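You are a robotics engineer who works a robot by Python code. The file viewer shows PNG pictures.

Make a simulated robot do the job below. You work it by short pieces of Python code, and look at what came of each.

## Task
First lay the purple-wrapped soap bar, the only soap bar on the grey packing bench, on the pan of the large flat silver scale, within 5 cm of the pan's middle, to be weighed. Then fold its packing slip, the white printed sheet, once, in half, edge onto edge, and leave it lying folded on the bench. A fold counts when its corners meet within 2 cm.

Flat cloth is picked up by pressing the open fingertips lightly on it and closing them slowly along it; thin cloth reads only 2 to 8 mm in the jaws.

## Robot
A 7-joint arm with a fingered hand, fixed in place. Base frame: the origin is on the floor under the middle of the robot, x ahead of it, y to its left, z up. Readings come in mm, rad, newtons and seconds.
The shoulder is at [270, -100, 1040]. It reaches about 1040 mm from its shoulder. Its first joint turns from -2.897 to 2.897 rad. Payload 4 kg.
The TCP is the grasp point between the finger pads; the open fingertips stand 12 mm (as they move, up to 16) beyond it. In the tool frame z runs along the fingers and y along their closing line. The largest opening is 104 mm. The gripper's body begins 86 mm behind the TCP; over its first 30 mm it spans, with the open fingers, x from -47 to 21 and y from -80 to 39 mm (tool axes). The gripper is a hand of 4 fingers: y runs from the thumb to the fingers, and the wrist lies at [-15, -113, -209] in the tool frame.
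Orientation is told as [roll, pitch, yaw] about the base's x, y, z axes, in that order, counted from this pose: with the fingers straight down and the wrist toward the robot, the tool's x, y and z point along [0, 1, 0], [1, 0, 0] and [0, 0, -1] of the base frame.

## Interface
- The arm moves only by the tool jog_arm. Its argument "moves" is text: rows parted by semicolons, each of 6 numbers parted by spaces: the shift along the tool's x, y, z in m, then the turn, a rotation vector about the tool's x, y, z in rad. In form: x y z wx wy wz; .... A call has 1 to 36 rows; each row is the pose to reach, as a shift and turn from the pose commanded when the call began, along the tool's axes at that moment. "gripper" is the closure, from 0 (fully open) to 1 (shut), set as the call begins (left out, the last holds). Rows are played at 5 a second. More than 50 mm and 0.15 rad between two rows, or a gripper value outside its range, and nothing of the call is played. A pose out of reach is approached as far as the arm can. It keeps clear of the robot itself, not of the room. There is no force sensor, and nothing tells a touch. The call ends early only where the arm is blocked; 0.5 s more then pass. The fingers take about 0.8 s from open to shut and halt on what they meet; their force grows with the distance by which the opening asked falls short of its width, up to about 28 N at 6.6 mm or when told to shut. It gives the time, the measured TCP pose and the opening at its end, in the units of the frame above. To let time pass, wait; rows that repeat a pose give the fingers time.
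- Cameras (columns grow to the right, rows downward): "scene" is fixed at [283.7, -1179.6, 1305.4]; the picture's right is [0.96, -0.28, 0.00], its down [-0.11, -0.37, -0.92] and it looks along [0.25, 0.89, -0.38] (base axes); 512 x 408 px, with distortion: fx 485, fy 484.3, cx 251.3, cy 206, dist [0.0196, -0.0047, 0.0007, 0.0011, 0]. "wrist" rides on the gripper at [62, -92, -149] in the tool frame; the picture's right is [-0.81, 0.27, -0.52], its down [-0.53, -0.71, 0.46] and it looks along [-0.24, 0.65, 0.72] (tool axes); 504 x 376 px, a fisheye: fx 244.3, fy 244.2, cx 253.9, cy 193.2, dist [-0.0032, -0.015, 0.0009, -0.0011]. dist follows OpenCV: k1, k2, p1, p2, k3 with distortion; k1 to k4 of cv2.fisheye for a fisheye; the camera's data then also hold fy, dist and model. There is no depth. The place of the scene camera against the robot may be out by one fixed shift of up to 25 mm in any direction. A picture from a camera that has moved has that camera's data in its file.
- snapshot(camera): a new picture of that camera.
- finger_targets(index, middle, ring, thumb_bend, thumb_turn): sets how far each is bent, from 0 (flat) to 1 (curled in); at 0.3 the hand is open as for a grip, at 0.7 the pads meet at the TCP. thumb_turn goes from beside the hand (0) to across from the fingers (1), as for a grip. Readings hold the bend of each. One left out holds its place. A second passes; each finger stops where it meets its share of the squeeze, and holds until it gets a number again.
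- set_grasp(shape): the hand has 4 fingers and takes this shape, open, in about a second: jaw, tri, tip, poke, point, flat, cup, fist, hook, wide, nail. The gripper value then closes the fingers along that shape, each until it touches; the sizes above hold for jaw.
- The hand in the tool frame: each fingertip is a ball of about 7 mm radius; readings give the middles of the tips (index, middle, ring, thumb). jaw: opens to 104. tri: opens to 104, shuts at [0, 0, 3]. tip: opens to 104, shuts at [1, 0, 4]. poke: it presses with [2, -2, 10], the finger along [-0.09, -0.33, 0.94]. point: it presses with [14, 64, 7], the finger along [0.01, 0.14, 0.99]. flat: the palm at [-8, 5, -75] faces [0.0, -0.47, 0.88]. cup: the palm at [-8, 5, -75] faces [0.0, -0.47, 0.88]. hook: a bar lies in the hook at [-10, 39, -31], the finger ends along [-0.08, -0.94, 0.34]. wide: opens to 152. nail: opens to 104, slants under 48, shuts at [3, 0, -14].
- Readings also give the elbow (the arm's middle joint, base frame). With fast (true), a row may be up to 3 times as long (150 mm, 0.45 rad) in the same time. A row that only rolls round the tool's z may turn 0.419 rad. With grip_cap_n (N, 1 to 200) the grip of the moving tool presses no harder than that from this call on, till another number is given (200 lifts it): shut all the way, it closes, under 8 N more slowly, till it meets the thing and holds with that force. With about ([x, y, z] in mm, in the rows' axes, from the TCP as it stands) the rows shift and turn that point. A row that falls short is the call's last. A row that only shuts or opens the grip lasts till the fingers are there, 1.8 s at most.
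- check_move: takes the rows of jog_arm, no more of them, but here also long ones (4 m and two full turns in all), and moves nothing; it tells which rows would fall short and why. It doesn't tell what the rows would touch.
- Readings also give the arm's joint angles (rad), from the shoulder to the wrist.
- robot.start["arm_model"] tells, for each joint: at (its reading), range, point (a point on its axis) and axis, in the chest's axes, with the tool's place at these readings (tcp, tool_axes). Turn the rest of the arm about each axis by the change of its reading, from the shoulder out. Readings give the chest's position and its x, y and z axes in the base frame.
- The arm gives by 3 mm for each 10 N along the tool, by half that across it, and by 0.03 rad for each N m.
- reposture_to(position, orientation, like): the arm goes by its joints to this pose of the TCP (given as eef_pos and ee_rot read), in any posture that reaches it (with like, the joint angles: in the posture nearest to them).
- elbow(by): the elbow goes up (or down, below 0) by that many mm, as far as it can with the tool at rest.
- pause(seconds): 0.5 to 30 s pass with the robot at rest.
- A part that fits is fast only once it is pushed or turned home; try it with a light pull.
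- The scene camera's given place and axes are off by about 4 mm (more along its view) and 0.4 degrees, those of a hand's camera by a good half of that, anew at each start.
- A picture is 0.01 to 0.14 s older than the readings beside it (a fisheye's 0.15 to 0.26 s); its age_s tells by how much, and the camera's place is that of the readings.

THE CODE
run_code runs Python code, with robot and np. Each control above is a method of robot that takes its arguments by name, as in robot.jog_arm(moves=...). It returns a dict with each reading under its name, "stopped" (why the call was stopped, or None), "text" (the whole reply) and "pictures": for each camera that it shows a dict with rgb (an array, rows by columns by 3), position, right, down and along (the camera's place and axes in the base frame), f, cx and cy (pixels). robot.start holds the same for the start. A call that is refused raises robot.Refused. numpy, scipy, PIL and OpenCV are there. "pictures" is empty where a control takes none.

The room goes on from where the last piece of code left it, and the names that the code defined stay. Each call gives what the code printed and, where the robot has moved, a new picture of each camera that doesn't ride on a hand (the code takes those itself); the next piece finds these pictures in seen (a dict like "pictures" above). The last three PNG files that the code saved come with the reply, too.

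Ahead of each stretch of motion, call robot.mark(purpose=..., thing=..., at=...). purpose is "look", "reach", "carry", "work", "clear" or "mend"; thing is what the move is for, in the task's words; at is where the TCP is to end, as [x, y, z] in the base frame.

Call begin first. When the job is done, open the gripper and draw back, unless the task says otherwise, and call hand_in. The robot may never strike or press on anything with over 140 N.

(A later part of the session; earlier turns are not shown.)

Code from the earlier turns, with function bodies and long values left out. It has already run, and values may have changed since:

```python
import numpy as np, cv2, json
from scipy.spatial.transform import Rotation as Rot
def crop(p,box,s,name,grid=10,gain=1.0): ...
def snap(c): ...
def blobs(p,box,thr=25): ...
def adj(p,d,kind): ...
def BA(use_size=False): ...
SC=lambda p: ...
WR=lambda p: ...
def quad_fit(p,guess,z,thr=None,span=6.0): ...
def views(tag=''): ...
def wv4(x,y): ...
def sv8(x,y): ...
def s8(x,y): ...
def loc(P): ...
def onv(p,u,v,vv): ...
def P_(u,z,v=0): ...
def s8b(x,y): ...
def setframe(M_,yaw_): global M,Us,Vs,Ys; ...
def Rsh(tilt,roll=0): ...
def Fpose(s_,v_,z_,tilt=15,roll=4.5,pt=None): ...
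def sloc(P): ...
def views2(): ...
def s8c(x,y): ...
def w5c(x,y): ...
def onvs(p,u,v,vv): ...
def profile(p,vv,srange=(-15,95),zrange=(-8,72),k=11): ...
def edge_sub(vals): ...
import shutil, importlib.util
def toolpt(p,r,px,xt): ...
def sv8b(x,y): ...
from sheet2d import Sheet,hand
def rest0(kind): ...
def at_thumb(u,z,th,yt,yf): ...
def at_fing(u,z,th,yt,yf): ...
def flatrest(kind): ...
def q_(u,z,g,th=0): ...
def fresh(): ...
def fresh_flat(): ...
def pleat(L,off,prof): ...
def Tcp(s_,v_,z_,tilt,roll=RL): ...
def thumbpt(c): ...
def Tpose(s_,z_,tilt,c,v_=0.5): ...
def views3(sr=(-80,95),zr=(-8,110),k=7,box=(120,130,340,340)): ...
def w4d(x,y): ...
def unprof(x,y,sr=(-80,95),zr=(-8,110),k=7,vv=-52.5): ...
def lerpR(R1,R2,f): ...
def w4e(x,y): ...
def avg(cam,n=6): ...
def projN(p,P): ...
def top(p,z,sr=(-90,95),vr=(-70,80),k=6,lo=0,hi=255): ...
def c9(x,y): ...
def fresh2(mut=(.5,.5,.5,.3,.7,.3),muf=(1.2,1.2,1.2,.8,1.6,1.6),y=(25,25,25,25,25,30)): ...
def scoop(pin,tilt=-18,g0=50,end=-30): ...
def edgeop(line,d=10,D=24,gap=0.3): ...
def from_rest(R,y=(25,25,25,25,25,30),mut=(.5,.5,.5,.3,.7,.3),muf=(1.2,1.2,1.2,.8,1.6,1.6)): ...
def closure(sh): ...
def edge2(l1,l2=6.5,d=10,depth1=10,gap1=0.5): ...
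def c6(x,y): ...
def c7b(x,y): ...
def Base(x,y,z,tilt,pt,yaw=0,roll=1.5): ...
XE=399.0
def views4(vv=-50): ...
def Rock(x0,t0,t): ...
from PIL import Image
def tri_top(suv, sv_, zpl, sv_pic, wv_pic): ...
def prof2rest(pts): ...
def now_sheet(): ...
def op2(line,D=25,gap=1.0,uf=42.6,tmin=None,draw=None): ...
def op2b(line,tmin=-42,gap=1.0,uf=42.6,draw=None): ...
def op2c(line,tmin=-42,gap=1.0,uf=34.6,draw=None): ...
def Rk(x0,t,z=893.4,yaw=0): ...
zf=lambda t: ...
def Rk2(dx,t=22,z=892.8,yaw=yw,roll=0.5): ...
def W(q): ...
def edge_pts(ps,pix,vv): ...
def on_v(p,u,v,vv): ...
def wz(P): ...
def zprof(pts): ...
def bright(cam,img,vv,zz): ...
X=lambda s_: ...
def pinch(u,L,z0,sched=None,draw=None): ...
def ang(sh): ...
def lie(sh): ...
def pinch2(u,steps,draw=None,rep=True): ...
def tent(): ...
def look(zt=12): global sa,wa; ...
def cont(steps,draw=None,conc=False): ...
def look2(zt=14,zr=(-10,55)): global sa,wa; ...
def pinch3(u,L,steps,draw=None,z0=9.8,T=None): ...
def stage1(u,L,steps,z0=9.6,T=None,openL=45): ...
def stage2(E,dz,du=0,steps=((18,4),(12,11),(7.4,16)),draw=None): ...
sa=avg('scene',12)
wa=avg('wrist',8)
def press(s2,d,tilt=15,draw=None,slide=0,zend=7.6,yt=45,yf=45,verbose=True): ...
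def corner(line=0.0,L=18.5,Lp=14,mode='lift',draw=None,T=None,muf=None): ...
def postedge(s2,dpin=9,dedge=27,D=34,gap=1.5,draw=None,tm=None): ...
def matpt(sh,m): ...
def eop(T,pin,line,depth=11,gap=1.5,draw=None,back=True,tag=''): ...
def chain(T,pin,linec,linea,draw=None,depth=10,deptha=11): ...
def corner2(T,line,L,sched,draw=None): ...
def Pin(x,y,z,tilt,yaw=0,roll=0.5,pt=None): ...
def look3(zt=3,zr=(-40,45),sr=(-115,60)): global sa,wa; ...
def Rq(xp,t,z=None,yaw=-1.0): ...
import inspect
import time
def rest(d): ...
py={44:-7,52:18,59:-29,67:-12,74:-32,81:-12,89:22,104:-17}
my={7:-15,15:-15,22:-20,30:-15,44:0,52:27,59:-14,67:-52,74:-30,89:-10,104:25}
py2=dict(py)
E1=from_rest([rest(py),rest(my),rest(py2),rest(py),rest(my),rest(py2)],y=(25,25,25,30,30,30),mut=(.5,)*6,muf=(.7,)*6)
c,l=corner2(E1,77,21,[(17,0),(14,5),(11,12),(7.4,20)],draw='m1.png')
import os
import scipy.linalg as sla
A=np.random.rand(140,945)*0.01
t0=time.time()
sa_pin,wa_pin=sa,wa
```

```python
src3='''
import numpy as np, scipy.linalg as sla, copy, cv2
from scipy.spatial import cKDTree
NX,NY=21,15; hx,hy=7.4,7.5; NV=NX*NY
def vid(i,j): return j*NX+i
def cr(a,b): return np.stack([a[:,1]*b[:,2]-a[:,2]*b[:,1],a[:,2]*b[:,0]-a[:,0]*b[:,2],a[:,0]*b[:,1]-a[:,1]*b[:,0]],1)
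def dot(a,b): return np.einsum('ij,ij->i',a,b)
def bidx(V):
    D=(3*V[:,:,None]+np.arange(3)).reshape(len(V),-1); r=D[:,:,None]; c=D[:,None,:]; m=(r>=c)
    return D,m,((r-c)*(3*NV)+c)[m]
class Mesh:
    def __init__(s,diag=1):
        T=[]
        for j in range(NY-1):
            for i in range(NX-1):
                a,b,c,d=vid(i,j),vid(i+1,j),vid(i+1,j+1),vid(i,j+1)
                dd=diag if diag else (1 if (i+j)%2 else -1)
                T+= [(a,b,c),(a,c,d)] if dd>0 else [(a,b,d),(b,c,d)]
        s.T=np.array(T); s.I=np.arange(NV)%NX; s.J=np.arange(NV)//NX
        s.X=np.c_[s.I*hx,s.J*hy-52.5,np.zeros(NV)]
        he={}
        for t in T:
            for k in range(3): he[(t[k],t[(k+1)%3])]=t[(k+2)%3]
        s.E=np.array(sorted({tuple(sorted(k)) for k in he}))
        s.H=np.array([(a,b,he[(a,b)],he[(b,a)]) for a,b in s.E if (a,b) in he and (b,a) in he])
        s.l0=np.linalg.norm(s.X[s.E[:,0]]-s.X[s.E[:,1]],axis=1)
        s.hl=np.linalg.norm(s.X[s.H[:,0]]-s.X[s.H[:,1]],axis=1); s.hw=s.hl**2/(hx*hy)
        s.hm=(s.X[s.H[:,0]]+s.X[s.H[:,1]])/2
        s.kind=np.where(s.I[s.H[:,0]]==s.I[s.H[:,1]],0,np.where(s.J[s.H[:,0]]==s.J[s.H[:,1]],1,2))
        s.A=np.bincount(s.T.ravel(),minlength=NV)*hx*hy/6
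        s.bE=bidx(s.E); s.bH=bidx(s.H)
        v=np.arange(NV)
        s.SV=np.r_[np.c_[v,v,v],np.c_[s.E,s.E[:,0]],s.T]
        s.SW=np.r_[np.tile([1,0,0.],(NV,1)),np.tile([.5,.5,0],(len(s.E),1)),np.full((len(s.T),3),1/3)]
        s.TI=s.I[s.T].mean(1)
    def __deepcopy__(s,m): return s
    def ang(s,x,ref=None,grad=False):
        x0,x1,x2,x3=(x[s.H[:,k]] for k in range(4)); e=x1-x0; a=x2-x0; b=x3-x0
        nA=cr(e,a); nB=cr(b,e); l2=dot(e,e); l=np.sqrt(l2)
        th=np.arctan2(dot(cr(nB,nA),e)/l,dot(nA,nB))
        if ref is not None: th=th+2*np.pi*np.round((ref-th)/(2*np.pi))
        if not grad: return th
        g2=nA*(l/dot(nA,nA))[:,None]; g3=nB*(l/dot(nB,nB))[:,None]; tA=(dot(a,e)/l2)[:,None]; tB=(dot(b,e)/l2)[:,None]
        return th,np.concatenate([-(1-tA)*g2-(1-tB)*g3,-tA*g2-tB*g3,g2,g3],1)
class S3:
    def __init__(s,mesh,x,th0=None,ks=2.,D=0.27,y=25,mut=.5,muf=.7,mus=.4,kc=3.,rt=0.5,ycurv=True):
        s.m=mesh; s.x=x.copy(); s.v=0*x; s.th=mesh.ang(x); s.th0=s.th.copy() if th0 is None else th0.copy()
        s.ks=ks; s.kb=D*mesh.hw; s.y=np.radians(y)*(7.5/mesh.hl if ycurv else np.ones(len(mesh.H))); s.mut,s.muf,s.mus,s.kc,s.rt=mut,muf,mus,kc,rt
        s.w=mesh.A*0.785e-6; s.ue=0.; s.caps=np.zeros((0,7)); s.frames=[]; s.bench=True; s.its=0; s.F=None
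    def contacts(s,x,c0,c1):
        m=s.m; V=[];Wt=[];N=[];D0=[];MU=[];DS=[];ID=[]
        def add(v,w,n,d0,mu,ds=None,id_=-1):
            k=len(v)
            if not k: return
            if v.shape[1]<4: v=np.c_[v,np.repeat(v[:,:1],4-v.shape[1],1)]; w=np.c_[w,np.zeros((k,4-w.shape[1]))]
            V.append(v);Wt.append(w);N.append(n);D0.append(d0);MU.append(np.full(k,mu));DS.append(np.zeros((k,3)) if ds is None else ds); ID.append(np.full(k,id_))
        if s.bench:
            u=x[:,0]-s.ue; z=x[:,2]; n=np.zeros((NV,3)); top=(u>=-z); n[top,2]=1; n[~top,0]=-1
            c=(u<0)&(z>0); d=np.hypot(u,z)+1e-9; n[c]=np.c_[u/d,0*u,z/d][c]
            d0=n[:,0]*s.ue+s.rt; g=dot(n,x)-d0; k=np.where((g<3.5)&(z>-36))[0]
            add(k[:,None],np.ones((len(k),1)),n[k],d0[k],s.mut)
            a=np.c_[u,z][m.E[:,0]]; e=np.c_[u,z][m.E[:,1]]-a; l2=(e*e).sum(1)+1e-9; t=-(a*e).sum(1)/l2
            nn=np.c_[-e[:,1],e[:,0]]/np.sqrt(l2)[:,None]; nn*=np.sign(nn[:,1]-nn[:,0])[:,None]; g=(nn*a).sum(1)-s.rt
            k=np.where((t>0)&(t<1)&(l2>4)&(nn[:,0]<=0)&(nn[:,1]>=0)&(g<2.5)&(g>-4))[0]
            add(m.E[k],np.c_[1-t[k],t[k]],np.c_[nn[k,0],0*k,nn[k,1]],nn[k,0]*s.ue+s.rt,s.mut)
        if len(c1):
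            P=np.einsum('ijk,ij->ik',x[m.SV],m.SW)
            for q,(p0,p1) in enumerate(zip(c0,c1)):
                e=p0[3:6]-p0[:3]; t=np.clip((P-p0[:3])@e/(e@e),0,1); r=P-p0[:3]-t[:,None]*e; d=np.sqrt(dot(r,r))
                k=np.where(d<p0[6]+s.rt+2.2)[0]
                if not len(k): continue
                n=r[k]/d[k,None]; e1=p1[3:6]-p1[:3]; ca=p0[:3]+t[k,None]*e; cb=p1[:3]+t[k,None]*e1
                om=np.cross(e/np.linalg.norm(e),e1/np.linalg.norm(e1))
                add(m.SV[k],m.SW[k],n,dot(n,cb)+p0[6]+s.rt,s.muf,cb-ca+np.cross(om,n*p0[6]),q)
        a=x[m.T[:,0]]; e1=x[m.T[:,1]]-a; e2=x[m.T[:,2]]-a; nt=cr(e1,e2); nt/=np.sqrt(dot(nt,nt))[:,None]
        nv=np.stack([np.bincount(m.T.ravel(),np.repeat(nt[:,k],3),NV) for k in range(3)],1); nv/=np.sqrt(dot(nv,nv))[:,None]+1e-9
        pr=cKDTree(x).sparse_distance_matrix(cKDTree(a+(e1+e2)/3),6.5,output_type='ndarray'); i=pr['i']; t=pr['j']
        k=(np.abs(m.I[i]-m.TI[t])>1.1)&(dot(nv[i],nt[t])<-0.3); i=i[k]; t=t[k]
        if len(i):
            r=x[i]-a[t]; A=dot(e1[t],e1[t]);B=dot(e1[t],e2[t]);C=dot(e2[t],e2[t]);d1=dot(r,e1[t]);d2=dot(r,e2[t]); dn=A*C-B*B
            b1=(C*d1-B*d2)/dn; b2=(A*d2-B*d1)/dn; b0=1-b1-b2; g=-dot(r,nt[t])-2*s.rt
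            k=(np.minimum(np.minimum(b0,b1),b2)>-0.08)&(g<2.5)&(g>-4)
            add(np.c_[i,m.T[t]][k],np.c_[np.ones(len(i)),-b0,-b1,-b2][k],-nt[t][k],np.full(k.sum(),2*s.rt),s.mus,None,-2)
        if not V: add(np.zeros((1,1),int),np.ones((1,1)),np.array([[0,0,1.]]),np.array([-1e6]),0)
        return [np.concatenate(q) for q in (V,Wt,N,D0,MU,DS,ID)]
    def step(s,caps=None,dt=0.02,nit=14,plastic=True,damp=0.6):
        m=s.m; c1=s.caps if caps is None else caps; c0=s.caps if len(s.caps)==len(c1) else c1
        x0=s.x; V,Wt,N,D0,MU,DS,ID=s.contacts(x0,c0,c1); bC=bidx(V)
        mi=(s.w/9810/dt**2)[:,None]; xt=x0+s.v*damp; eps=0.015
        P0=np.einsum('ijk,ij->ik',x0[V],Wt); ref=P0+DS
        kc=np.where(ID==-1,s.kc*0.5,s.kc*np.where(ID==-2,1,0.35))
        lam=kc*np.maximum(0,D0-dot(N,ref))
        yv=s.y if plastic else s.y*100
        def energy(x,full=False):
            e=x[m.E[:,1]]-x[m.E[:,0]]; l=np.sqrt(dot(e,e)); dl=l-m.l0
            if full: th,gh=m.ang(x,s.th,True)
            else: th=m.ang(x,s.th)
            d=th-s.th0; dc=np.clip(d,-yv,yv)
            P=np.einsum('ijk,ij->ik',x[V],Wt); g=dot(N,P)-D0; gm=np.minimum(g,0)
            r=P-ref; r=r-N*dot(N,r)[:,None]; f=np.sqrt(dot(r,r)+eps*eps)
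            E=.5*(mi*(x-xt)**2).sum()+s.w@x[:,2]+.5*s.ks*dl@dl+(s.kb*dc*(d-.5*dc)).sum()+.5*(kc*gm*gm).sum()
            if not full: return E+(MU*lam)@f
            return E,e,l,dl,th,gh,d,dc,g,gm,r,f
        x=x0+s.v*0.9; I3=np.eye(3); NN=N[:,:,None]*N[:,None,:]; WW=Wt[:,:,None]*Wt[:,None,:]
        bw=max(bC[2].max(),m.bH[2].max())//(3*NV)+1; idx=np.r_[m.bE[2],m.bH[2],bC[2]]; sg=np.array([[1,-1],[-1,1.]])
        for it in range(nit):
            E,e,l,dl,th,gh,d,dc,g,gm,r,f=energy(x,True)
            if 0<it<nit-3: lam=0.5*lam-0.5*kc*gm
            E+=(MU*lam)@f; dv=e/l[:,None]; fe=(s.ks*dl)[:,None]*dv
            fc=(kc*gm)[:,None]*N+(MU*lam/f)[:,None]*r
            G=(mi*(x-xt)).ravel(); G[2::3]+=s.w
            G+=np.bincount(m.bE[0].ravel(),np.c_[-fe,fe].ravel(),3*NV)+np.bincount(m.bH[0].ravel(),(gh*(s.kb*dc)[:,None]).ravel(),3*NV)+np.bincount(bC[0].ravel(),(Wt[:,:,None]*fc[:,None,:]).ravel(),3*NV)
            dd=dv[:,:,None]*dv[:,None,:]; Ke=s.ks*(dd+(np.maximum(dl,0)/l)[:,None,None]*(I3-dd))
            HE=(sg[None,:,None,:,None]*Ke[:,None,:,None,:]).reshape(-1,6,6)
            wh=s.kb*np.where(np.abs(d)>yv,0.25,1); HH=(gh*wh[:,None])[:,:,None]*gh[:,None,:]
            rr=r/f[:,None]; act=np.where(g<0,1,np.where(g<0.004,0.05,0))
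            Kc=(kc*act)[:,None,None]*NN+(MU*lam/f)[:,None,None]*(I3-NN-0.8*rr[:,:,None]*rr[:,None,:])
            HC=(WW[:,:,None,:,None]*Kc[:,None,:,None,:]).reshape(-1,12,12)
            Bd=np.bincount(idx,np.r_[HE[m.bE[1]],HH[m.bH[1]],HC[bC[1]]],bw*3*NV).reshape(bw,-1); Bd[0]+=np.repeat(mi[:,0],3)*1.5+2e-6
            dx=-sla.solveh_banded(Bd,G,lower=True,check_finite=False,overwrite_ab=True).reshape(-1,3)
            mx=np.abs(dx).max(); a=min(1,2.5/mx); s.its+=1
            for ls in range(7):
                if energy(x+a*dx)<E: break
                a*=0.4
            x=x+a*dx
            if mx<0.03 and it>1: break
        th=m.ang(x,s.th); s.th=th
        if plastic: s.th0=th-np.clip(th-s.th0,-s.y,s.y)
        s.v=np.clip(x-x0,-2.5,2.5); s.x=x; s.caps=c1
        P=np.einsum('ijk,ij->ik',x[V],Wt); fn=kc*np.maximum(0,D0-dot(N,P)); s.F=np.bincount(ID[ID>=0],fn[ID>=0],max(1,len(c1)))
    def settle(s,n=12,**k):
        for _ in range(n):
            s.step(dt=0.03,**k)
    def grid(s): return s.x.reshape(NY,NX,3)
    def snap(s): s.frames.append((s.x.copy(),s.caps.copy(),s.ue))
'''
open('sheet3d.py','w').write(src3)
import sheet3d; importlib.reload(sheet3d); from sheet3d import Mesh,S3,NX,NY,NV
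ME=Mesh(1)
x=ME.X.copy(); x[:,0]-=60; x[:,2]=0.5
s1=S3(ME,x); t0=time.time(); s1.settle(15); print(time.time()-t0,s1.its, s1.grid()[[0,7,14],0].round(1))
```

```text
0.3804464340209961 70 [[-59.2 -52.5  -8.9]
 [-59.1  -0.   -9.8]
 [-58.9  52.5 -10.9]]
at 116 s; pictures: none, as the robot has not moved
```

```python
def caps3(q):
    # q: u,v,z of finger tip (between index and middle), tilt, yt, yf, thumb dv, yaw
    u,v,z,t,yt,yf,tv,yw=q
    H=hand([0,0,t,yt,yf]); H=H-H[4]; out=[]
    def P(h,dv,dz=0): return [h.real,dv,h.imag+dz]
    for dv,dz in ((8.5,0),(-8.5,0.2),(-24.5,1.9)):
        out.append(P(H[4],dv,dz)+P(H[5],dv,dz)+[6.3]); out.append(P(H[5],dv,dz)+P(H[6],dv,dz)+[7.5])
    out.append(P(H[0],2.5+tv)+P(H[1],2.5+tv*0.9)+[6.6]); out.append(P(H[1],2.5+tv*0.9)+P(H[2],2.5+tv*0.6)+[8.])
    C=np.array(out); Rz=Rot.from_euler('z',yw,degrees=True).as_matrix()
    C[:,:3]=C[:,:3]@Rz.T+[u,v,z]; C[:,3:6]=C[:,3:6]@Rz.T+[u,v,z]; return C
def go3(s,q1,step=0.9,snap=False,hold=0):
    q0=s.q; q1=np.array(q1,float); d=np.abs(caps3(q1)[[0,6],:3]-caps3(q0)[[0,6],:3]); n=max(1,int(np.ceil(np.linalg.norm(d,axis=1).max()/step)))
    for k in range(1,n+1): s.step(caps3(q0+(q1-q0)*k/n))
    s.q=q1
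    for k in range(hold): s.step(dt=0.03)
    if snap: s.snap()
def put3(s,q): s.q=np.array(q,float); s.caps=caps3(s.q)
def free3(s,n=15,snap=True):
    s.caps=np.zeros((0,7)); s.settle(n)
    if snap: s.snap()
def render3(fr,view='scene',k=3,mesh=None,cu=None):
    x,caps,ue=fr; m=mesh or ME; o=np.array([XE,M[1],890.])
    if view=='scene':
        cam=SC(sa_pin); pr=lambda P:(projN(cam,P+o)-[175,260]+.5)*k; dep=lambda P:np.linalg.norm(P+o-cam['position'],axis=-1); size=(135*k,155*k); rs=k*485/720
    elif view=='top':
        c=cu if cu is not None else 25; kk=k*0.85; pr=lambda P:np.stack([(P[...,0]-c+90)*kk,(70-P[...,1])*kk],-1); dep=lambda P:-P[...,2]; size=(int(140*kk),155*k); rs=kk
    else:
        c=cu if cu is not None else 25; kk=k*0.85; pr=lambda P:np.stack([(P[...,0]-c+90)*kk,(70-P[...,2])*kk],-1); size=(int(140*kk),155*k); rs=kk
    im=np.full(size+(3,),100,np.uint8); I=lambda p:tuple(int(round(a)) for a in p)
    if view=='side':
        im[:]=255; cv2.polylines(im,[np.int32(pr(np.array([[ue+400,0,0],[ue,0,0],[ue,0,-35.]])))],False,(0,0,0),1) if ue>-500 else cv2.line(im,(0,int(70*kk)),(2000,int(70*kk)),(0,0,0),1)
        for c in caps[[0,1,6,7]] if len(caps) else []: cv2.line(im,I(pr(c[:3])),I(pr(c[3:6])),(205,205,205),int(2*c[6]*rs))
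        G=x.reshape(NY,NX,3)
        for j,col in ((0,(0,0,255)),(3,(0,190,220)),(7,(0,150,0)),(11,(255,160,0)),(14,(255,0,0))): cv2.polylines(im,[np.int32(pr(G[j])*8)],False,col,1,cv2.LINE_AA,3)
        return im
    if ue>-500: cv2.line(im,I(pr(np.array([[ue,-90,0.]]))[0]),I(pr(np.array([[ue,90,0.]]))[0]),(160,140,90),1)
    Tt=x[m.T]; n=np.cross(Tt[:,1]-Tt[:,0],Tt[:,2]-Tt[:,0]); n/=np.linalg.norm(n,axis=1)[:,None]; p2=pr(Tt)
    e1=p2[:,1]-p2[:,0]; e2=p2[:,2]-p2[:,0]; front=(e1[:,0]*e2[:,1]-e1[:,1]*e2[:,0])<0
    sh_=np.clip(120+115*((n*np.where(front,1,-1)[:,None])@np.array([-.55,-.1,.83])),30,255)
    items=[(d,0,i) for i,d in enumerate(dep(Tt.mean(1)))]
    sp=[(c[:3]+(c[3:6]-c[:3])*t,c[6]) for c in caps for t in np.linspace(0,1,6)]
    items+=[(dep(p[None])[0]-3,1,i) for i,(p,_) in enumerate(sp)]
    for d,kind,i in sorted(items,reverse=True):
        if kind==0: g=int(sh_[i]); cv2.fillConvexPoly(im,np.int32(p2[i]*8),(g,g,g) if front[i] else (g,int(g*.8),int(g*.6)),cv2.LINE_8,3)
        else: cv2.circle(im,I(pr(sp[i][0][None])[0]),int(sp[i][1]*rs),(40,110,110),-1 if view=='scene' else 1)
    return im
def sheet_png(frames,name,views=('scene','top','side'),k=2,cu=None):
    Image.fromarray(np.hstack([np.vstack([render3(f,v,k,cu=(cu if cu is not None else (25 if f[2]>-500 else f[0][:,0].mean()))) for v in views]) for f in frames])).save(name)
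def rows3(s,js=(0,3,7,11,14),which='th0',i0=5,i1=15):
    m=s.m; a=np.degrees(getattr(s,which))
    print('   m   ',' '.join('%4d'%round(i*7.4) for i in range(i0,i1+1)))
    G=s.grid()
    for j in js:
        d=np.diff(G[j],axis=0); h=np.degrees(np.unwrap(np.arctan2(d[:,2],d[:,0]))); b=np.diff(h)
        print(' v%+4d '%(j*7.5-52.5),' '.join('%4d'%round(q) for q in b[i0-1:i1]),' sum(52..96) %d'%b[6:13].sum())
def gaps3(s,tag=''):
    G=s.grid(); d=G[[0,14],0]-G[[0,14],-1]; print(tag,'gap -y %.1f +y %.1f'%tuple(np.linalg.norm(d,axis=1)),d.round(0).tolist(),'h %.0f'%s.x[:,2].max()); return np.linalg.norm(d,axis=1)
def init3(profs,vs,mesh=None,**kw):
    m=mesh or ME; Rr=np.array([rest(p) for p in profs]); x=m.X.copy().reshape(NY,NX,3)
    for j in range(NY):
        a=np.radians([np.interp(j*7.5-52.5,vs,Rr[:,i]) for i in range(19)]); h=np.r_[0,np.cumsum(a)]
        zc=np.r_[0,np.cumsum(7.4*np.exp(1j*h))]; ch=zc[-2]-zc[5]; zc=(zc-zc[-2])*ch.conj()/abs(ch)
        x[j,:,0]=zc.real; x[j,:,2]=zc.imag
    x[...,0]-=x[...,0].mean(1,keepdims=True); x=x.reshape(-1,3)
    s=S3(m,x,**kw); s.ue=-1e4; s.x[:,2]+=0.5-s.x[:,2].min(); s.settle(25); return s
pyo={44:21,52:18,59:-29,67:-12,74:-32,81:-12,89:22,104:-17}
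mido={44:20,52:15,59:-45,67:0,74:-25,81:-20,89:15,104:5}
myo={7:-15,15:-15,22:-20,30:-15,44:19,52:30,59:-14,67:-52,74:-42,104:11,111:10}
def mat3(s,mm,v):
    G=s.grid(); i=mm/7.4; j=(v+52.5)/7.5; i0=int(i); j0=min(int(j),13); a=i-i0; b=j-j0
    return (G[j0,i0]*(1-a)+G[j0,i0+1]*a)*(1-b)+(G[j0+1,i0]*(1-a)+G[j0+1,i0+1]*a)*b
def rock3(s,xp,t0,t1,yt,yf,v=3.5,tv=0,z=6.8,snap=True,hold=3):
    n=max(1,int(abs(t1-t0)/10))
    for t in np.linspace(t0,t1,n+1)[1:]: go3(s,[xp+6.3*np.radians(t-22),v,z,t,yt,yf,tv,0])
    for k in range(hold): s.step(dt=0.03)
    if snap: s.snap()
def stepa(s):
    s.x[:,0]+=-mat3(s,109,3.5)[0]+61; s.snap()
    put3(s,[61,3.5,20,22,41,20,0,0]); go3(s,[61,3.5,6.8,22,41,20,0,0],hold=3)
    s.ue=0; go3(s,[53,3.5,6.8,22,41,20,0,0],hold=3,snap=True)
    rock3(s,53,22,-18,41,20); G=s.grid(); print('loaded',G[[0,7,14],0].round(0).tolist(),s.F.round(2))
    px=projN(SC(sa_pin),G[[0,14,0,14],[0,0,20,20]]+[XE,M[1],890]); print('  px',px.round(0).tolist())
    rock3(s,53,-18,22,41,20,hold=8); G=s.grid(); print('after',G[[0,7,14],0].round(0).tolist())
    px=projN(SC(sa_pin),G[[0,14,0,14],[0,0,20,20]]+[XE,M[1],890]); print('  px',px.round(0).tolist())
print('real loaded px (213.5,365),(186.5,320),(296.5,333.5),(274.5,292.5); after (205,372),(184,319),(294.5,338)')
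Sa_={}
for ks in (0.3,3):
    t0=time.time(); s=init3([myo,mido,pyo],[-52.5,5,52.5],ks=ks); stepa(s); Sa_[ks]=s; print(ks,time.time()-t0,s.its)
sheet_png(Sa_[0.3].frames,'m1.png',k=2); sheet_png(Sa_[3].frames,'m2.png',k=2)
```

```text
real loaded px (213.5,365),(186.5,320),(296.5,333.5),(274.5,292.5); after (205,372),(184,319),(294.5,338)
loaded [[-4.0, -56.0, -38.0], [-17.0, -5.0, -45.0], [-25.0, 47.0, -47.0]] [0.32 0.   0.09 0.   0.   0.   0.13 0.  ]
  px [[229.0, 377.0], [200.0, 338.0], [298.0, 335.0], [272.0, 296.0]]
after [[-25.0, -54.0, -31.0], [-43.0, -5.0, -22.0], [-47.0, 47.0, -25.0]]
  px [[213.0, 375.0], [184.0, 328.0], [298.0, 336.0], [272.0, 296.0]]
0.3 4.686259984970093 839
loaded [[-1.0, -56.0, -38.0], [-13.0, -5.0, -46.0], [-19.0, 47.0, -50.0]] [0.11 0.   0.18 0.   0.   0.   0.14 0.  ]
  px [[231.0, 377.0], [204.0, 339.0], [298.0, 334.0], [271.0, 295.0]]
after [[-24.0, -55.0, -31.0], [-42.0, -6.0, -24.0], [-47.0, 46.0, -28.0]]
  px [[214.0, 375.0], [185.0, 330.0], [298.0, 335.0], [271.0, 295.0]]
3 5.072392702102661 937
Traceback (most recent call last):
  File "code138", line 89, in <module>
    sheet_png(Sa_[0.3].frames,'m1.png',k=2); sheet_png(Sa_[3].frames,'m2.png',k=2)
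    ~~~~~~~~~^^^^^^^^^^^^^^^^^^^^^^^^^^^^^^
  File "code138", line 48, in sheet_png
    Image.fromarray(np.hstack([np.vstack([render3(f,v,k,cu=(cu if cu is not None else (25 if f[2]>-500 else f[0][:,0].mean()))) for v in views]) for f in frames])).save(name)
                                          ~~~~~~~^^^^^^^^^^^^^^^^^^^^^^^^^^^^^^^^^^^^^^^^^^^^^^^^^^^^^^^^^^^^^^^^^^^^^^^^^^^^^^
  File "code138", line 32, in render3
    for c in caps[[0,1,6,7]] if len(caps) else []: cv2.line(im,I(pr(c[:3])),I(pr(c[3:6])),(205,205,205),int(2*c[6]*rs))
                                                                 ~~^^^^^^^
  File "code138", line 28, in <lambda>
    c=cu if cu is not None else 25; kk=k*0.85; pr=lambda P:np.stack([(P[...,0]-c+90)*kk,(70-P[...,2])*kk],-1); size=(int(140*kk),155*k); rs=kk
                                                           ~~~~~~~~^^^^^^^^^^^^^^^^^^^^^^^^^^^^^^^^^^^^^^^^^^
ValueError: all input arrays must have the same shape
at 116 s; pictures: none, as the robot has not moved
```

```python
src_r=inspect.getsource(render3).replace("c=cu if cu is not None else 25","c_=cu if cu is not None else 25").replace("-c+90","-c_+90")
exec(src_r)
for ks in (0.1,0.03,0.01):
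    t0=time.time(); s=init3([myo,mido,pyo],[-52.5,5,52.5],ks=ks,kc=1.); stepa(s); Sa_[ks]=s; print(ks,time.time()-t0,s.its)
sheet_png(Sa_[0.3].frames,'m1.png',k=2); sheet_png(Sa_[0.03].frames,'m2.png',k=2)
```

```text
loaded [[-7.0, -55.0, -39.0], [-22.0, -5.0, -45.0], [-29.0, 47.0, -46.0]] [0.07 0.   0.04 0.   0.   0.   0.11 0.  ]
  px [[227.0, 378.0], [197.0, 338.0], [297.0, 335.0], [270.0, 296.0]]
after [[-27.0, -54.0, -32.0], [-45.0, -5.0, -23.0], [-49.0, 48.0, -24.0]]
  px [[212.0, 376.0], [183.0, 328.0], [297.0, 336.0], [271.0, 296.0]]
0.1 4.508191823959351 792
loaded [[-10.0, -58.0, -39.0], [-27.0, -8.0, -47.0], [-34.0, 45.0, -49.0]] [0.08 0.   0.03 0.   0.   0.   0.12 0.  ]
  px [[226.0, 379.0], [194.0, 341.0], [296.0, 333.0], [269.0, 295.0]]
after [[-28.0, -56.0, -31.0], [-46.0, -6.0, -22.0], [-51.0, 46.0, -24.0]]
  px [[211.0, 376.0], [181.0, 328.0], [297.0, 336.0], [271.0, 296.0]]
0.03 5.106085538864136 911
loaded [[-7.0, -57.0, -38.0], [-27.0, -7.0, -47.0], [-34.0, 46.0, -50.0]] [0.06 0.   0.07 0.   0.   0.   0.07 0.  ]
  px [[227.0, 378.0], [194.0, 341.0], [296.0, 333.0], [268.0, 295.0]]
after [[-26.0, -55.0, -31.0], [-46.0, -6.0, -23.0], [-51.0, 47.0, -25.0]]
  px [[213.0, 376.0], [181.0, 329.0], [297.0, 334.0], [270.0, 295.0]]
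0.01 5.719470024108887 968
at 116 s; pictures: m1.png, m2.png
```

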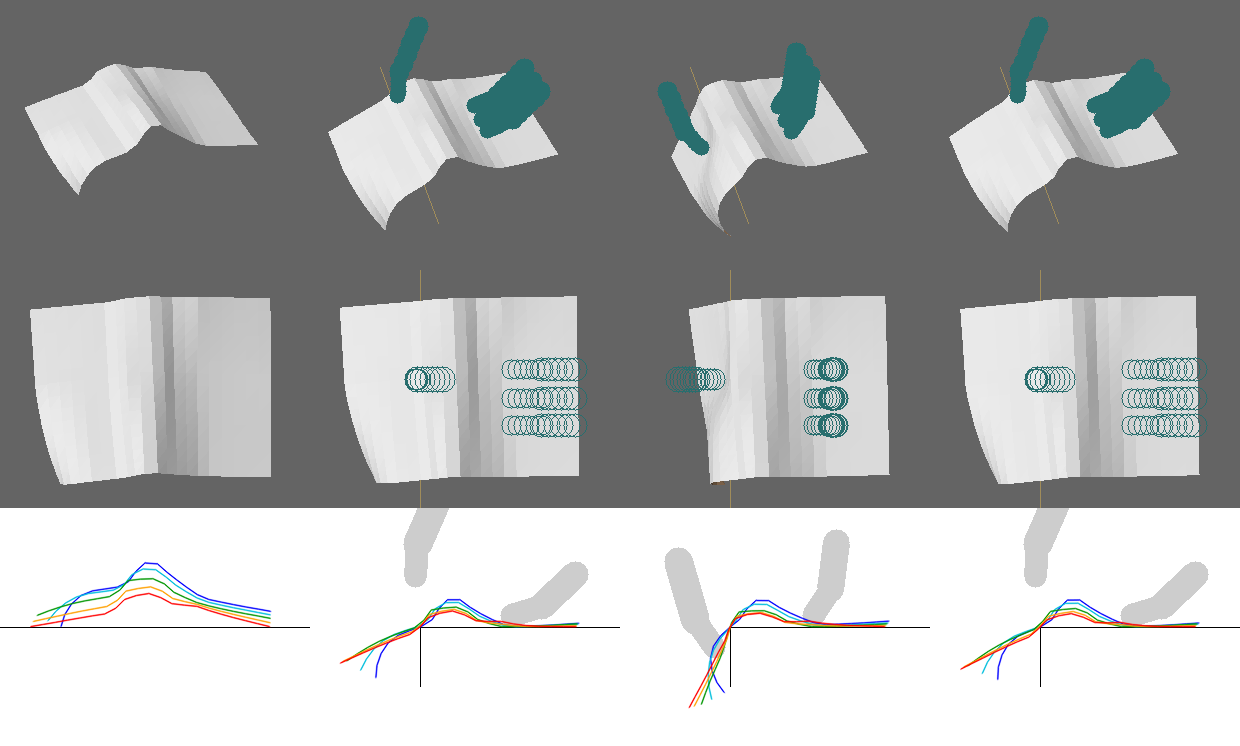

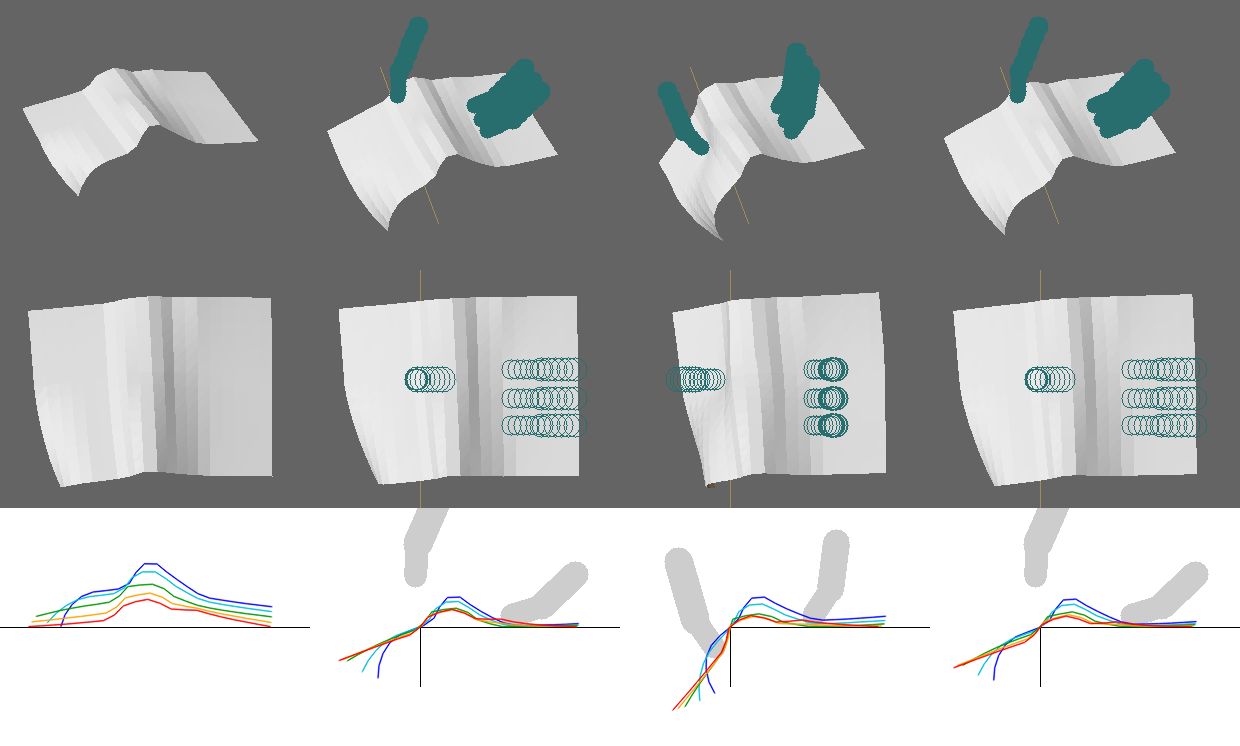

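```python
sa_pin=avg('scene',10); wa_pin=avg('wrist',8)
def crop2(p,box,s,name,lo,hi,grid=10):
    q=dict(p); g=p['rgb'].astype(float).mean(2,keepdims=True).repeat(3,2); q['rgb']=np.clip((g-lo)*255/(hi-lo),0,255); crop(q,box,s,name,grid)
crop2(sa_pin,(178,285,302,380),10,'c1.png',90,250,grid=5)
cs=projN(WR(wa_pin),np.array([W((50,55,-12)),W((40,-55,-25)),W((-96,55,3)),W((-90,-55,0))])); print(cs.round())
x0_,y0_=(cs.min(0)-12).astype(int); x1_,y1_=(cs.max(0)+12).astype(int)
crop2(wa_pin,(max(0,x0_),max(0,y0_),x1_,y1_),6,'w2.png',60,210)
print(x0_,y0_,x1_,y1_)
```

```text
[[139. 304.]
 [253. 337.]
 [226. 147.]
 [321. 219.]]
126 135 333 348
at 116 s; pictures: c1.png, w2.png
```

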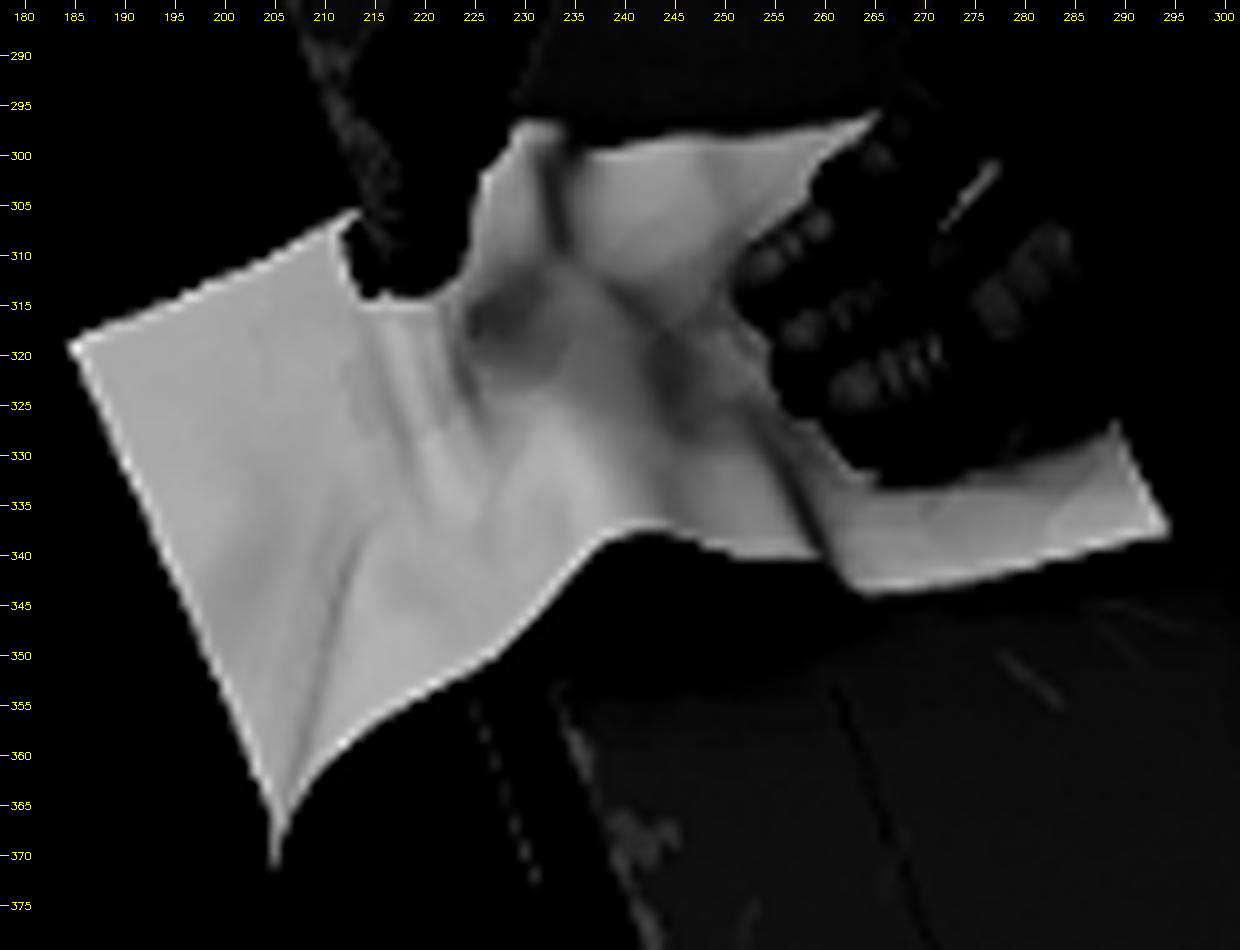

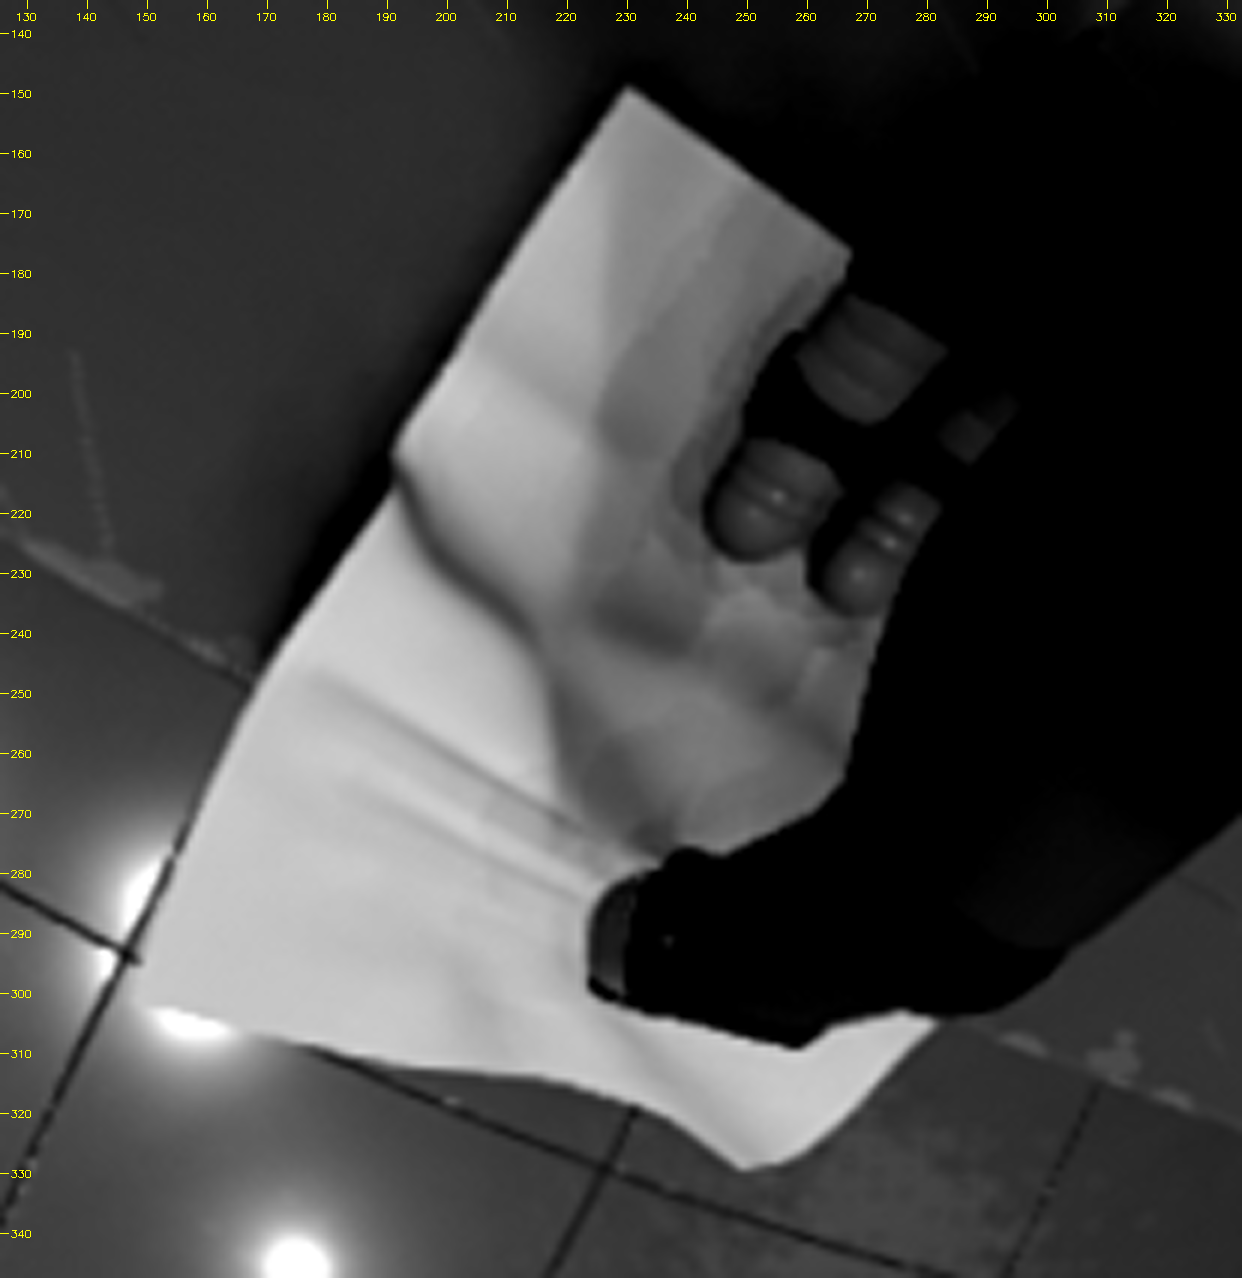

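```python
import scipy.sparse as sps, scipy.sparse.linalg as spl
O3=lambda: np.array([XE,M[1],890.])
BND={'-y':np.arange(NX),'+y':14*NX+np.arange(NX),'near':np.arange(NY)*NX,'far':np.arange(NY)*NX+20}
def fit3(x,outl,corners,hints,m=None,wb=1.2,we=6.,nit=60,floor=True,thref=None,ue=0.):
    m=m or ME; x=x.copy(); th=m.ang(x); tr=np.zeros(len(m.H)) if thref is None else thref
    def pj(cam,P):
        p=projN(cam,P+O3()); J=np.stack([(projN(cam,P+O3()+np.eye(3)[k]*0.1)-p)/0.1 for k in range(3)],-1); return p,J
    for it in range(nit):
        R_=[];C_=[];V_=[];r_=[];n=0
        def add(cols,vals,res):
            nonlocal n
            cols=np.atleast_2d(cols); vals=np.atleast_2d(vals); res=np.atleast_1d(res); k=len(res)
            R_.append(np.repeat(np.arange(n,n+k),cols.shape[1])); C_.append(cols.ravel()); V_.append(vals.ravel()); r_.append(res); n+=k
        e=x[m.E[:,1]]-x[m.E[:,0]]; l=np.linalg.norm(e,axis=1); d=e/l[:,None]; w_=we*min(1,0.15+it/25)
        add(m.bE[0],np.c_[-d,d]*w_,(l-m.l0)*w_)
        th,g=m.ang(x,th,True); wh=wb*np.sqrt(m.hw)/(1+((th-tr)/0.35)**2)**.25; add(m.bH[0],g*wh[:,None],(th-tr)*wh)
        errs=[]
        for cam,side,pts,w in outl:
            ids=BND[side]; p,J=pj(cam,x[ids]); a=p[:-1]; e=p[1:]-a
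            for q in np.array(pts,float):
                t=np.clip(((q-a)*e).sum(1)/((e*e).sum(1)+1e-9),0,1); dd=np.linalg.norm(a+t[:,None]*e-q,axis=1); k=dd.argmin(); nn=np.array([-e[k,1],e[k,0]]); nn/=np.linalg.norm(nn)+1e-9
                res=nn@(a[k]+t[k]*e[k]-q); errs.append(res)
                add(np.r_[3*ids[k]+np.arange(3),3*ids[k+1]+np.arange(3)],np.r_[(1-t[k])*nn@J[k],t[k]*nn@J[k+1]]*w,res*w)
        for cam,i,q,w in corners:
            p,J=pj(cam,x[[i]])
            for k in range(2): add(3*i+np.arange(3),J[0,k]*w,(p[0,k]-q[k])*w)
        for u_,v_,z_,w in hints:
            i=np.argmin((x[:,0]-u_)**2+(x[:,1]-v_)**2); add([3*i+2],[w],(x[i,2]-z_)*w)
        if floor:
            k=np.where((x[:,0]>ue+0.5)&(x[:,2]<0.5))[0]
            if len(k): add((3*k+2)[:,None],np.full((len(k),1),1.5),(x[k,2]-0.5)*1.5)
        J=sps.csr_matrix((np.concatenate(V_),(np.concatenate(R_),np.concatenate(C_))),shape=(n,3*NV)); r=np.concatenate(r_)
        dx=-spl.spsolve((J.T@J+sps.eye(3*NV)*0.01).tocsc(),J.T@r).reshape(-1,3); x+=dx*min(0.7,2/np.abs(dx).max())
    print('rms px %.2f'%np.sqrt(np.mean(np.square(errs))),'strain rms %.3f max %.3f'%(np.std(l/m.l0-1),np.abs(l/m.l0-1).max()))
    return x
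cS,cW=SC(sa_pin),WR(wa_pin)
outl=[(cS,'+y',[(190,316),(195,313.5),(205,309.5),(213,305),(229,296.3),(233.5,296.6),(236.5,299.3),(245,297.6),(255,297.8),(265,295.5)],1),
(cS,'near',[(188,328),(192,337),(196.5,347),(201,357),(204,364.5)],1),
(cS,'-y',[(206.5,366),(210,361),(215,356.8),(221,353.5),(227,350.2),(232,344.8),(237,339.3),(242,337.5),(247,339),(252,340.4),(259.5,340.5),(263,344),(275,342.5),(285,340)],1),
(cS,'far',[(289.3,327)],1),
(cW,'+y',[(147,294),(155,276),(161,263),(168,250),(175,237),(190,217),(191,209),(202,193),(215,171)],.6),
(cW,'near',[(165,306),(178,309),(192,312),(213,314),(231,319),(240,323)],.6),
(cW,'-y',[(257,327.5),(268,319),(282,305)],.6),(cW,'far',[(250,163),(267,176)],.6)]
corn=[(cS,14*NX,(184,319),1),(cS,0,(205,371.5),1),(cS,20,(294.5,338),1),(cW,14*NX,(143,301.5),.5),(cW,14*NX+20,(230,148.5),.6)]
hints=[(53,12,0.5,1),(53,-5,0.5,1),(53,-21,0.7,.5),(1,5,0.7,.5),(7,3,3.5,.5),(17,7,2.5,.4),(25,25,10,.4),(17,15,6.5,.3),(30,0,6,.3),(38,0,1.5,.3),(7,30,3.5,.3),(35,35,4,.3),(15,-25,10,.3),(80,0,0.7,.3)]
x=ME.X.copy(); x[:,0]-=52; x[:,2]=np.interp(x[:,0],[-52,0,20,45,100],[-18,1,10,1,1])
XF=fit3(x,outl,corn,hints)
def overlay(x,cam,pic,box,s,name):
    crop(pic,box,s,name); im=np.array(Image.open(name)); p=(projN(cam,x+O3())-box[:2]+.5)*s; G=p.reshape(NY,NX,2)
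    for j in (0,7,14): cv2.polylines(im,[np.int32(G[j])],False,(255,0,0),1)
    for i in (0,6,8,9,10,11,12,14,20): cv2.polylines(im,[np.int32(G[:,i])],False,(0,0,255) if i==10 else (255,0,0),1)
    Image.fromarray(im).save(name)
overlay(XF,cS,sa_pin,(178,285,302,380),8,'c1.png'); overlay(XF,cW,wa_pin,(126,135,333,348),4,'w2.png')
s=S3(ME,XF); s.snap(); sheet_png(s.frames,'m1.png',k=3); rows3(s)
```

```text
rms px 0.74 strain rms 0.001 max 0.011
   m      37   44   52   59   67   74   81   89   96  104  111
 v -52     3   13    7   -6  -35  -31    3    6  -20   31    6  sum(52..96) -75
 v -30    -3   10   15    3  -16  -46   -8    1    5   16    7  sum(52..96) -46
 v  +0    -6    0    9   12   11  -72    7    2    8    8    6  sum(52..96) -23
 v +30    -5  -11   -7   10   14  -59   -2   16    5    3    5  sum(52..96) -21
 v +52     5   15   -9   -9    0  -28  -20   32   -1   -8    5  sum(52..96) -35
at 116 s; pictures: c1.png, w2.png, m1.png
```

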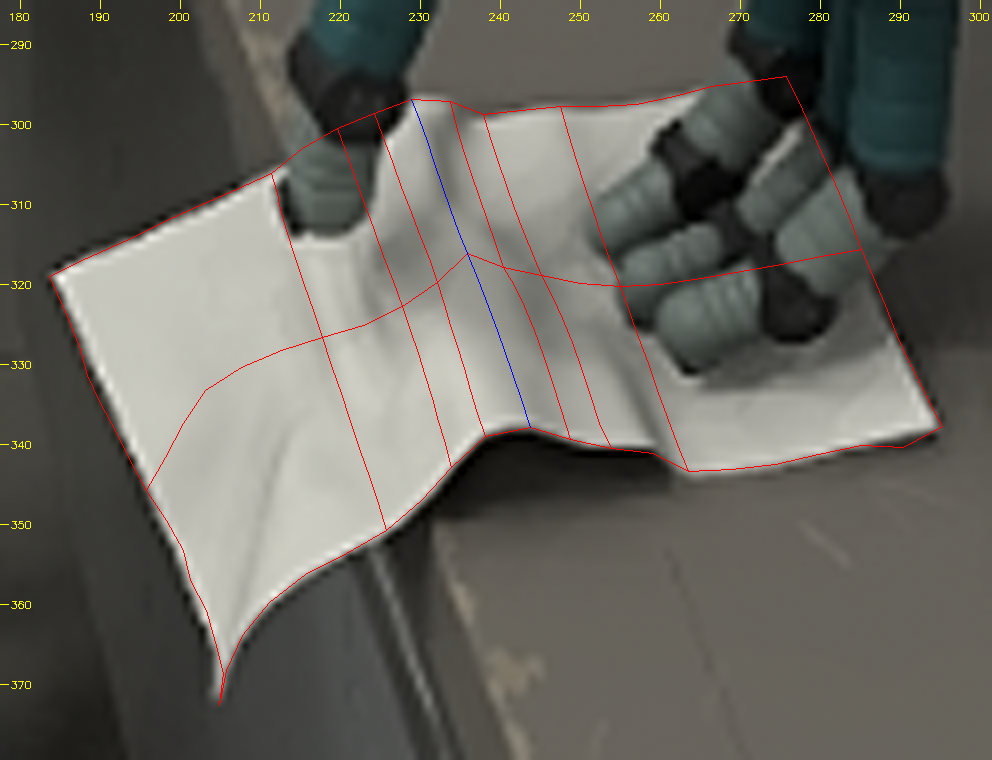

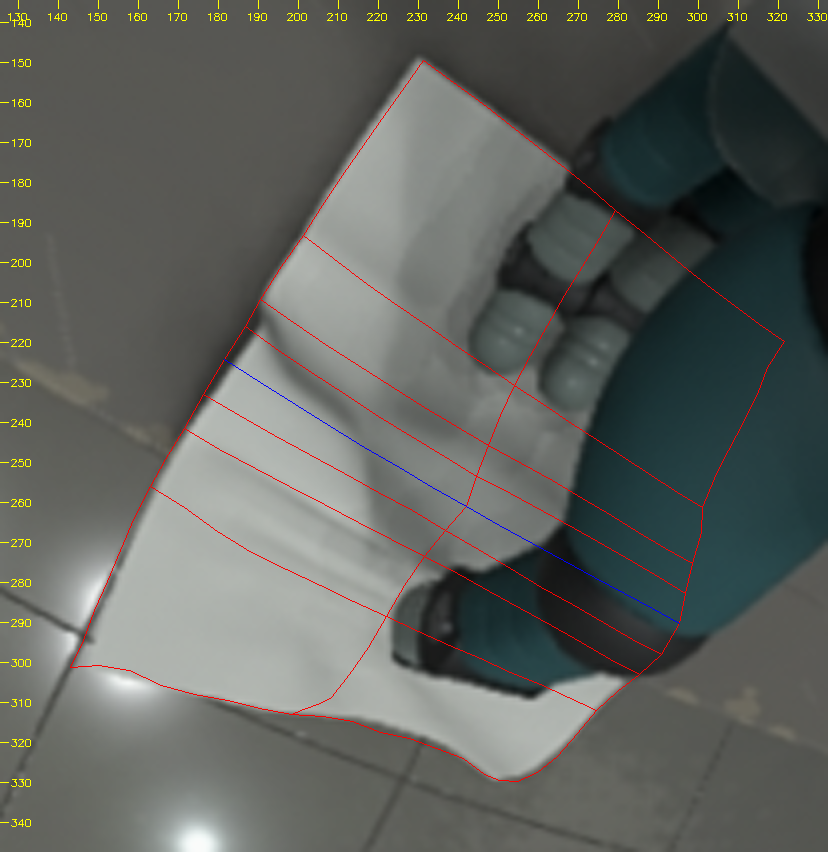

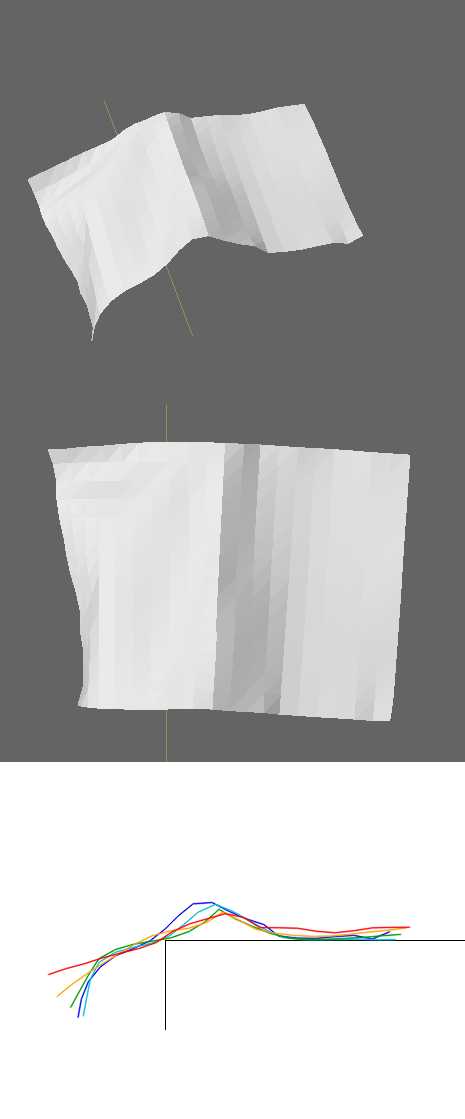

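```python
hints2=[(u_,v_,z_,w*2.5) for u_,v_,z_,w in hints]+[(22,0,4.5,1),(14,-2,3.5,1),(22,10,5,1),(16,28,8,.8),(27,40,11,.8),(33,45,5,.8)]
x=ME.X.copy(); x[:,0]-=52; x[:,2]=np.interp(x[:,0],[-52,0,20,45,100],[-18,1,8,1,1])
XF=fit3(x,outl,corn,hints2,we=2.0,wb=1.3)
overlay(XF,cW,wa_pin,(126,135,333,348),4,'w2.png')
def state_from(X,q,m=None,n=6,**kw):
    m=m or ME; s=S3(m,X,**kw); tf=m.ang(X)
    if q is not None: put3(s,q)
    for k in range(n):
        s.settle(8,plastic=False); s.th0=s.th0+0.8*(tf-s.th); s.th0=np.clip(s.th0,tf-s.y,tf+s.y)
    s.settle(10); print('dev from fit',np.abs(s.x-X).max(0).round(1),'rms',np.sqrt(((s.x-X)**2).sum(1).mean()).round(1)); return s
NOW={}
for ks in (0.03,0.15,1.):
    NOW[ks]=state_from(XF,[53,3.5,6.8,22,41,20,0,0],ks=ks,kc=1.); NOW[ks].snap(); rows3(NOW[ks])
s=S3(ME,XF); s.snap(); rows3(s)
sheet_png(s.frames+[NOW[k].frames[0] for k in NOW],'m1.png',k=2)
```

```text
rms px 0.56 strain rms 0.006 max 0.030
dev from fit [1.1 0.9 1.7] rms 0.9
   m      37   44   52   59   67   74   81   89   96  104  111
 v -52     0   13    6   -5  -35  -30    4    7  -24   35    6  sum(52..96) -77
 v -30    -9   -1   -1   -5   -4  -18  -12   -2   -2   11   13  sum(52..96) -44
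 v  +0   -19   -9   16  -18   13   -3  -36   20    4    2    2  sum(52..96) -3
 v +30    -5   -7   -5    8  -10  -28  -16   15    6    4    5  sum(52..96) -30
 v +52     4    2   -2    2   -4  -36  -14   32   -5   -5    7  sum(52..96) -27
dev from fit [1.4 1.5 1.8] rms 1.1
   m      37   44   52   59   67   74   81   89   96  104  111
 v -52     0   13    6   -5  -34  -29    4    7  -24   35    6  sum(52..96) -74
 v -30    -9   -1   -1   -5   -4  -18  -12   -2   -2   11   13  sum(52..96) -43
 v  +0   -20   -9   15  -18   14   -3  -36   21    4    3    2  sum(52..96) -3
 v +30    -5   -7   -5    8  -10  -28  -16   15    6    5    5  sum(52..96) -29
 v +52     4    2   -2    2   -4  -36  -14   32   -5   -4    7  sum(52..96) -26
dev from fit [1.9 2.3 4. ] rms 1.9
   m      37   44   52   59   67   74   81   89   96  104  111
 v -52     1   14    6   -6  -36  -30    4    8  -22   33    4  sum(52..96) -76
 v -30    -7    0   -1   -7   -7  -23  -14    0    2   14   10  sum(52..96) -49
 v  +0   -16   -8   16  -20   16   -9  -52   23    9    8    2  sum(52..96) -15
 v +30    -5   -9   -6    9  -11  -28  -19   16    9    6    3  sum(52..96) -31
 v +52     4    1   -5    1   -5  -35  -14   31   -3   -3    8  sum(52..96) -29
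   m      37   44   52   59   67   74   81   89   96  104  111
 v -52     0   13    6   -5  -35  -30    4    6  -25   35    6  sum(52..96) -79
 v -30    -9   -1   -1   -5   -4  -19  -12   -3   -3   11   13  sum(52..96) -46
 v  +0   -19   -9   15  -18   13   -3  -36   20    4    2    2  sum(52..96) -5
 v +30    -5   -7   -5    8  -11  -28  -16   14    6    4    4  sum(52..96) -31
 v +52     4    2   -2    2   -4  -37  -14   32   -5   -5    7  sum(52..96) -28
at 116 s; pictures: w2.png, m1.png
```

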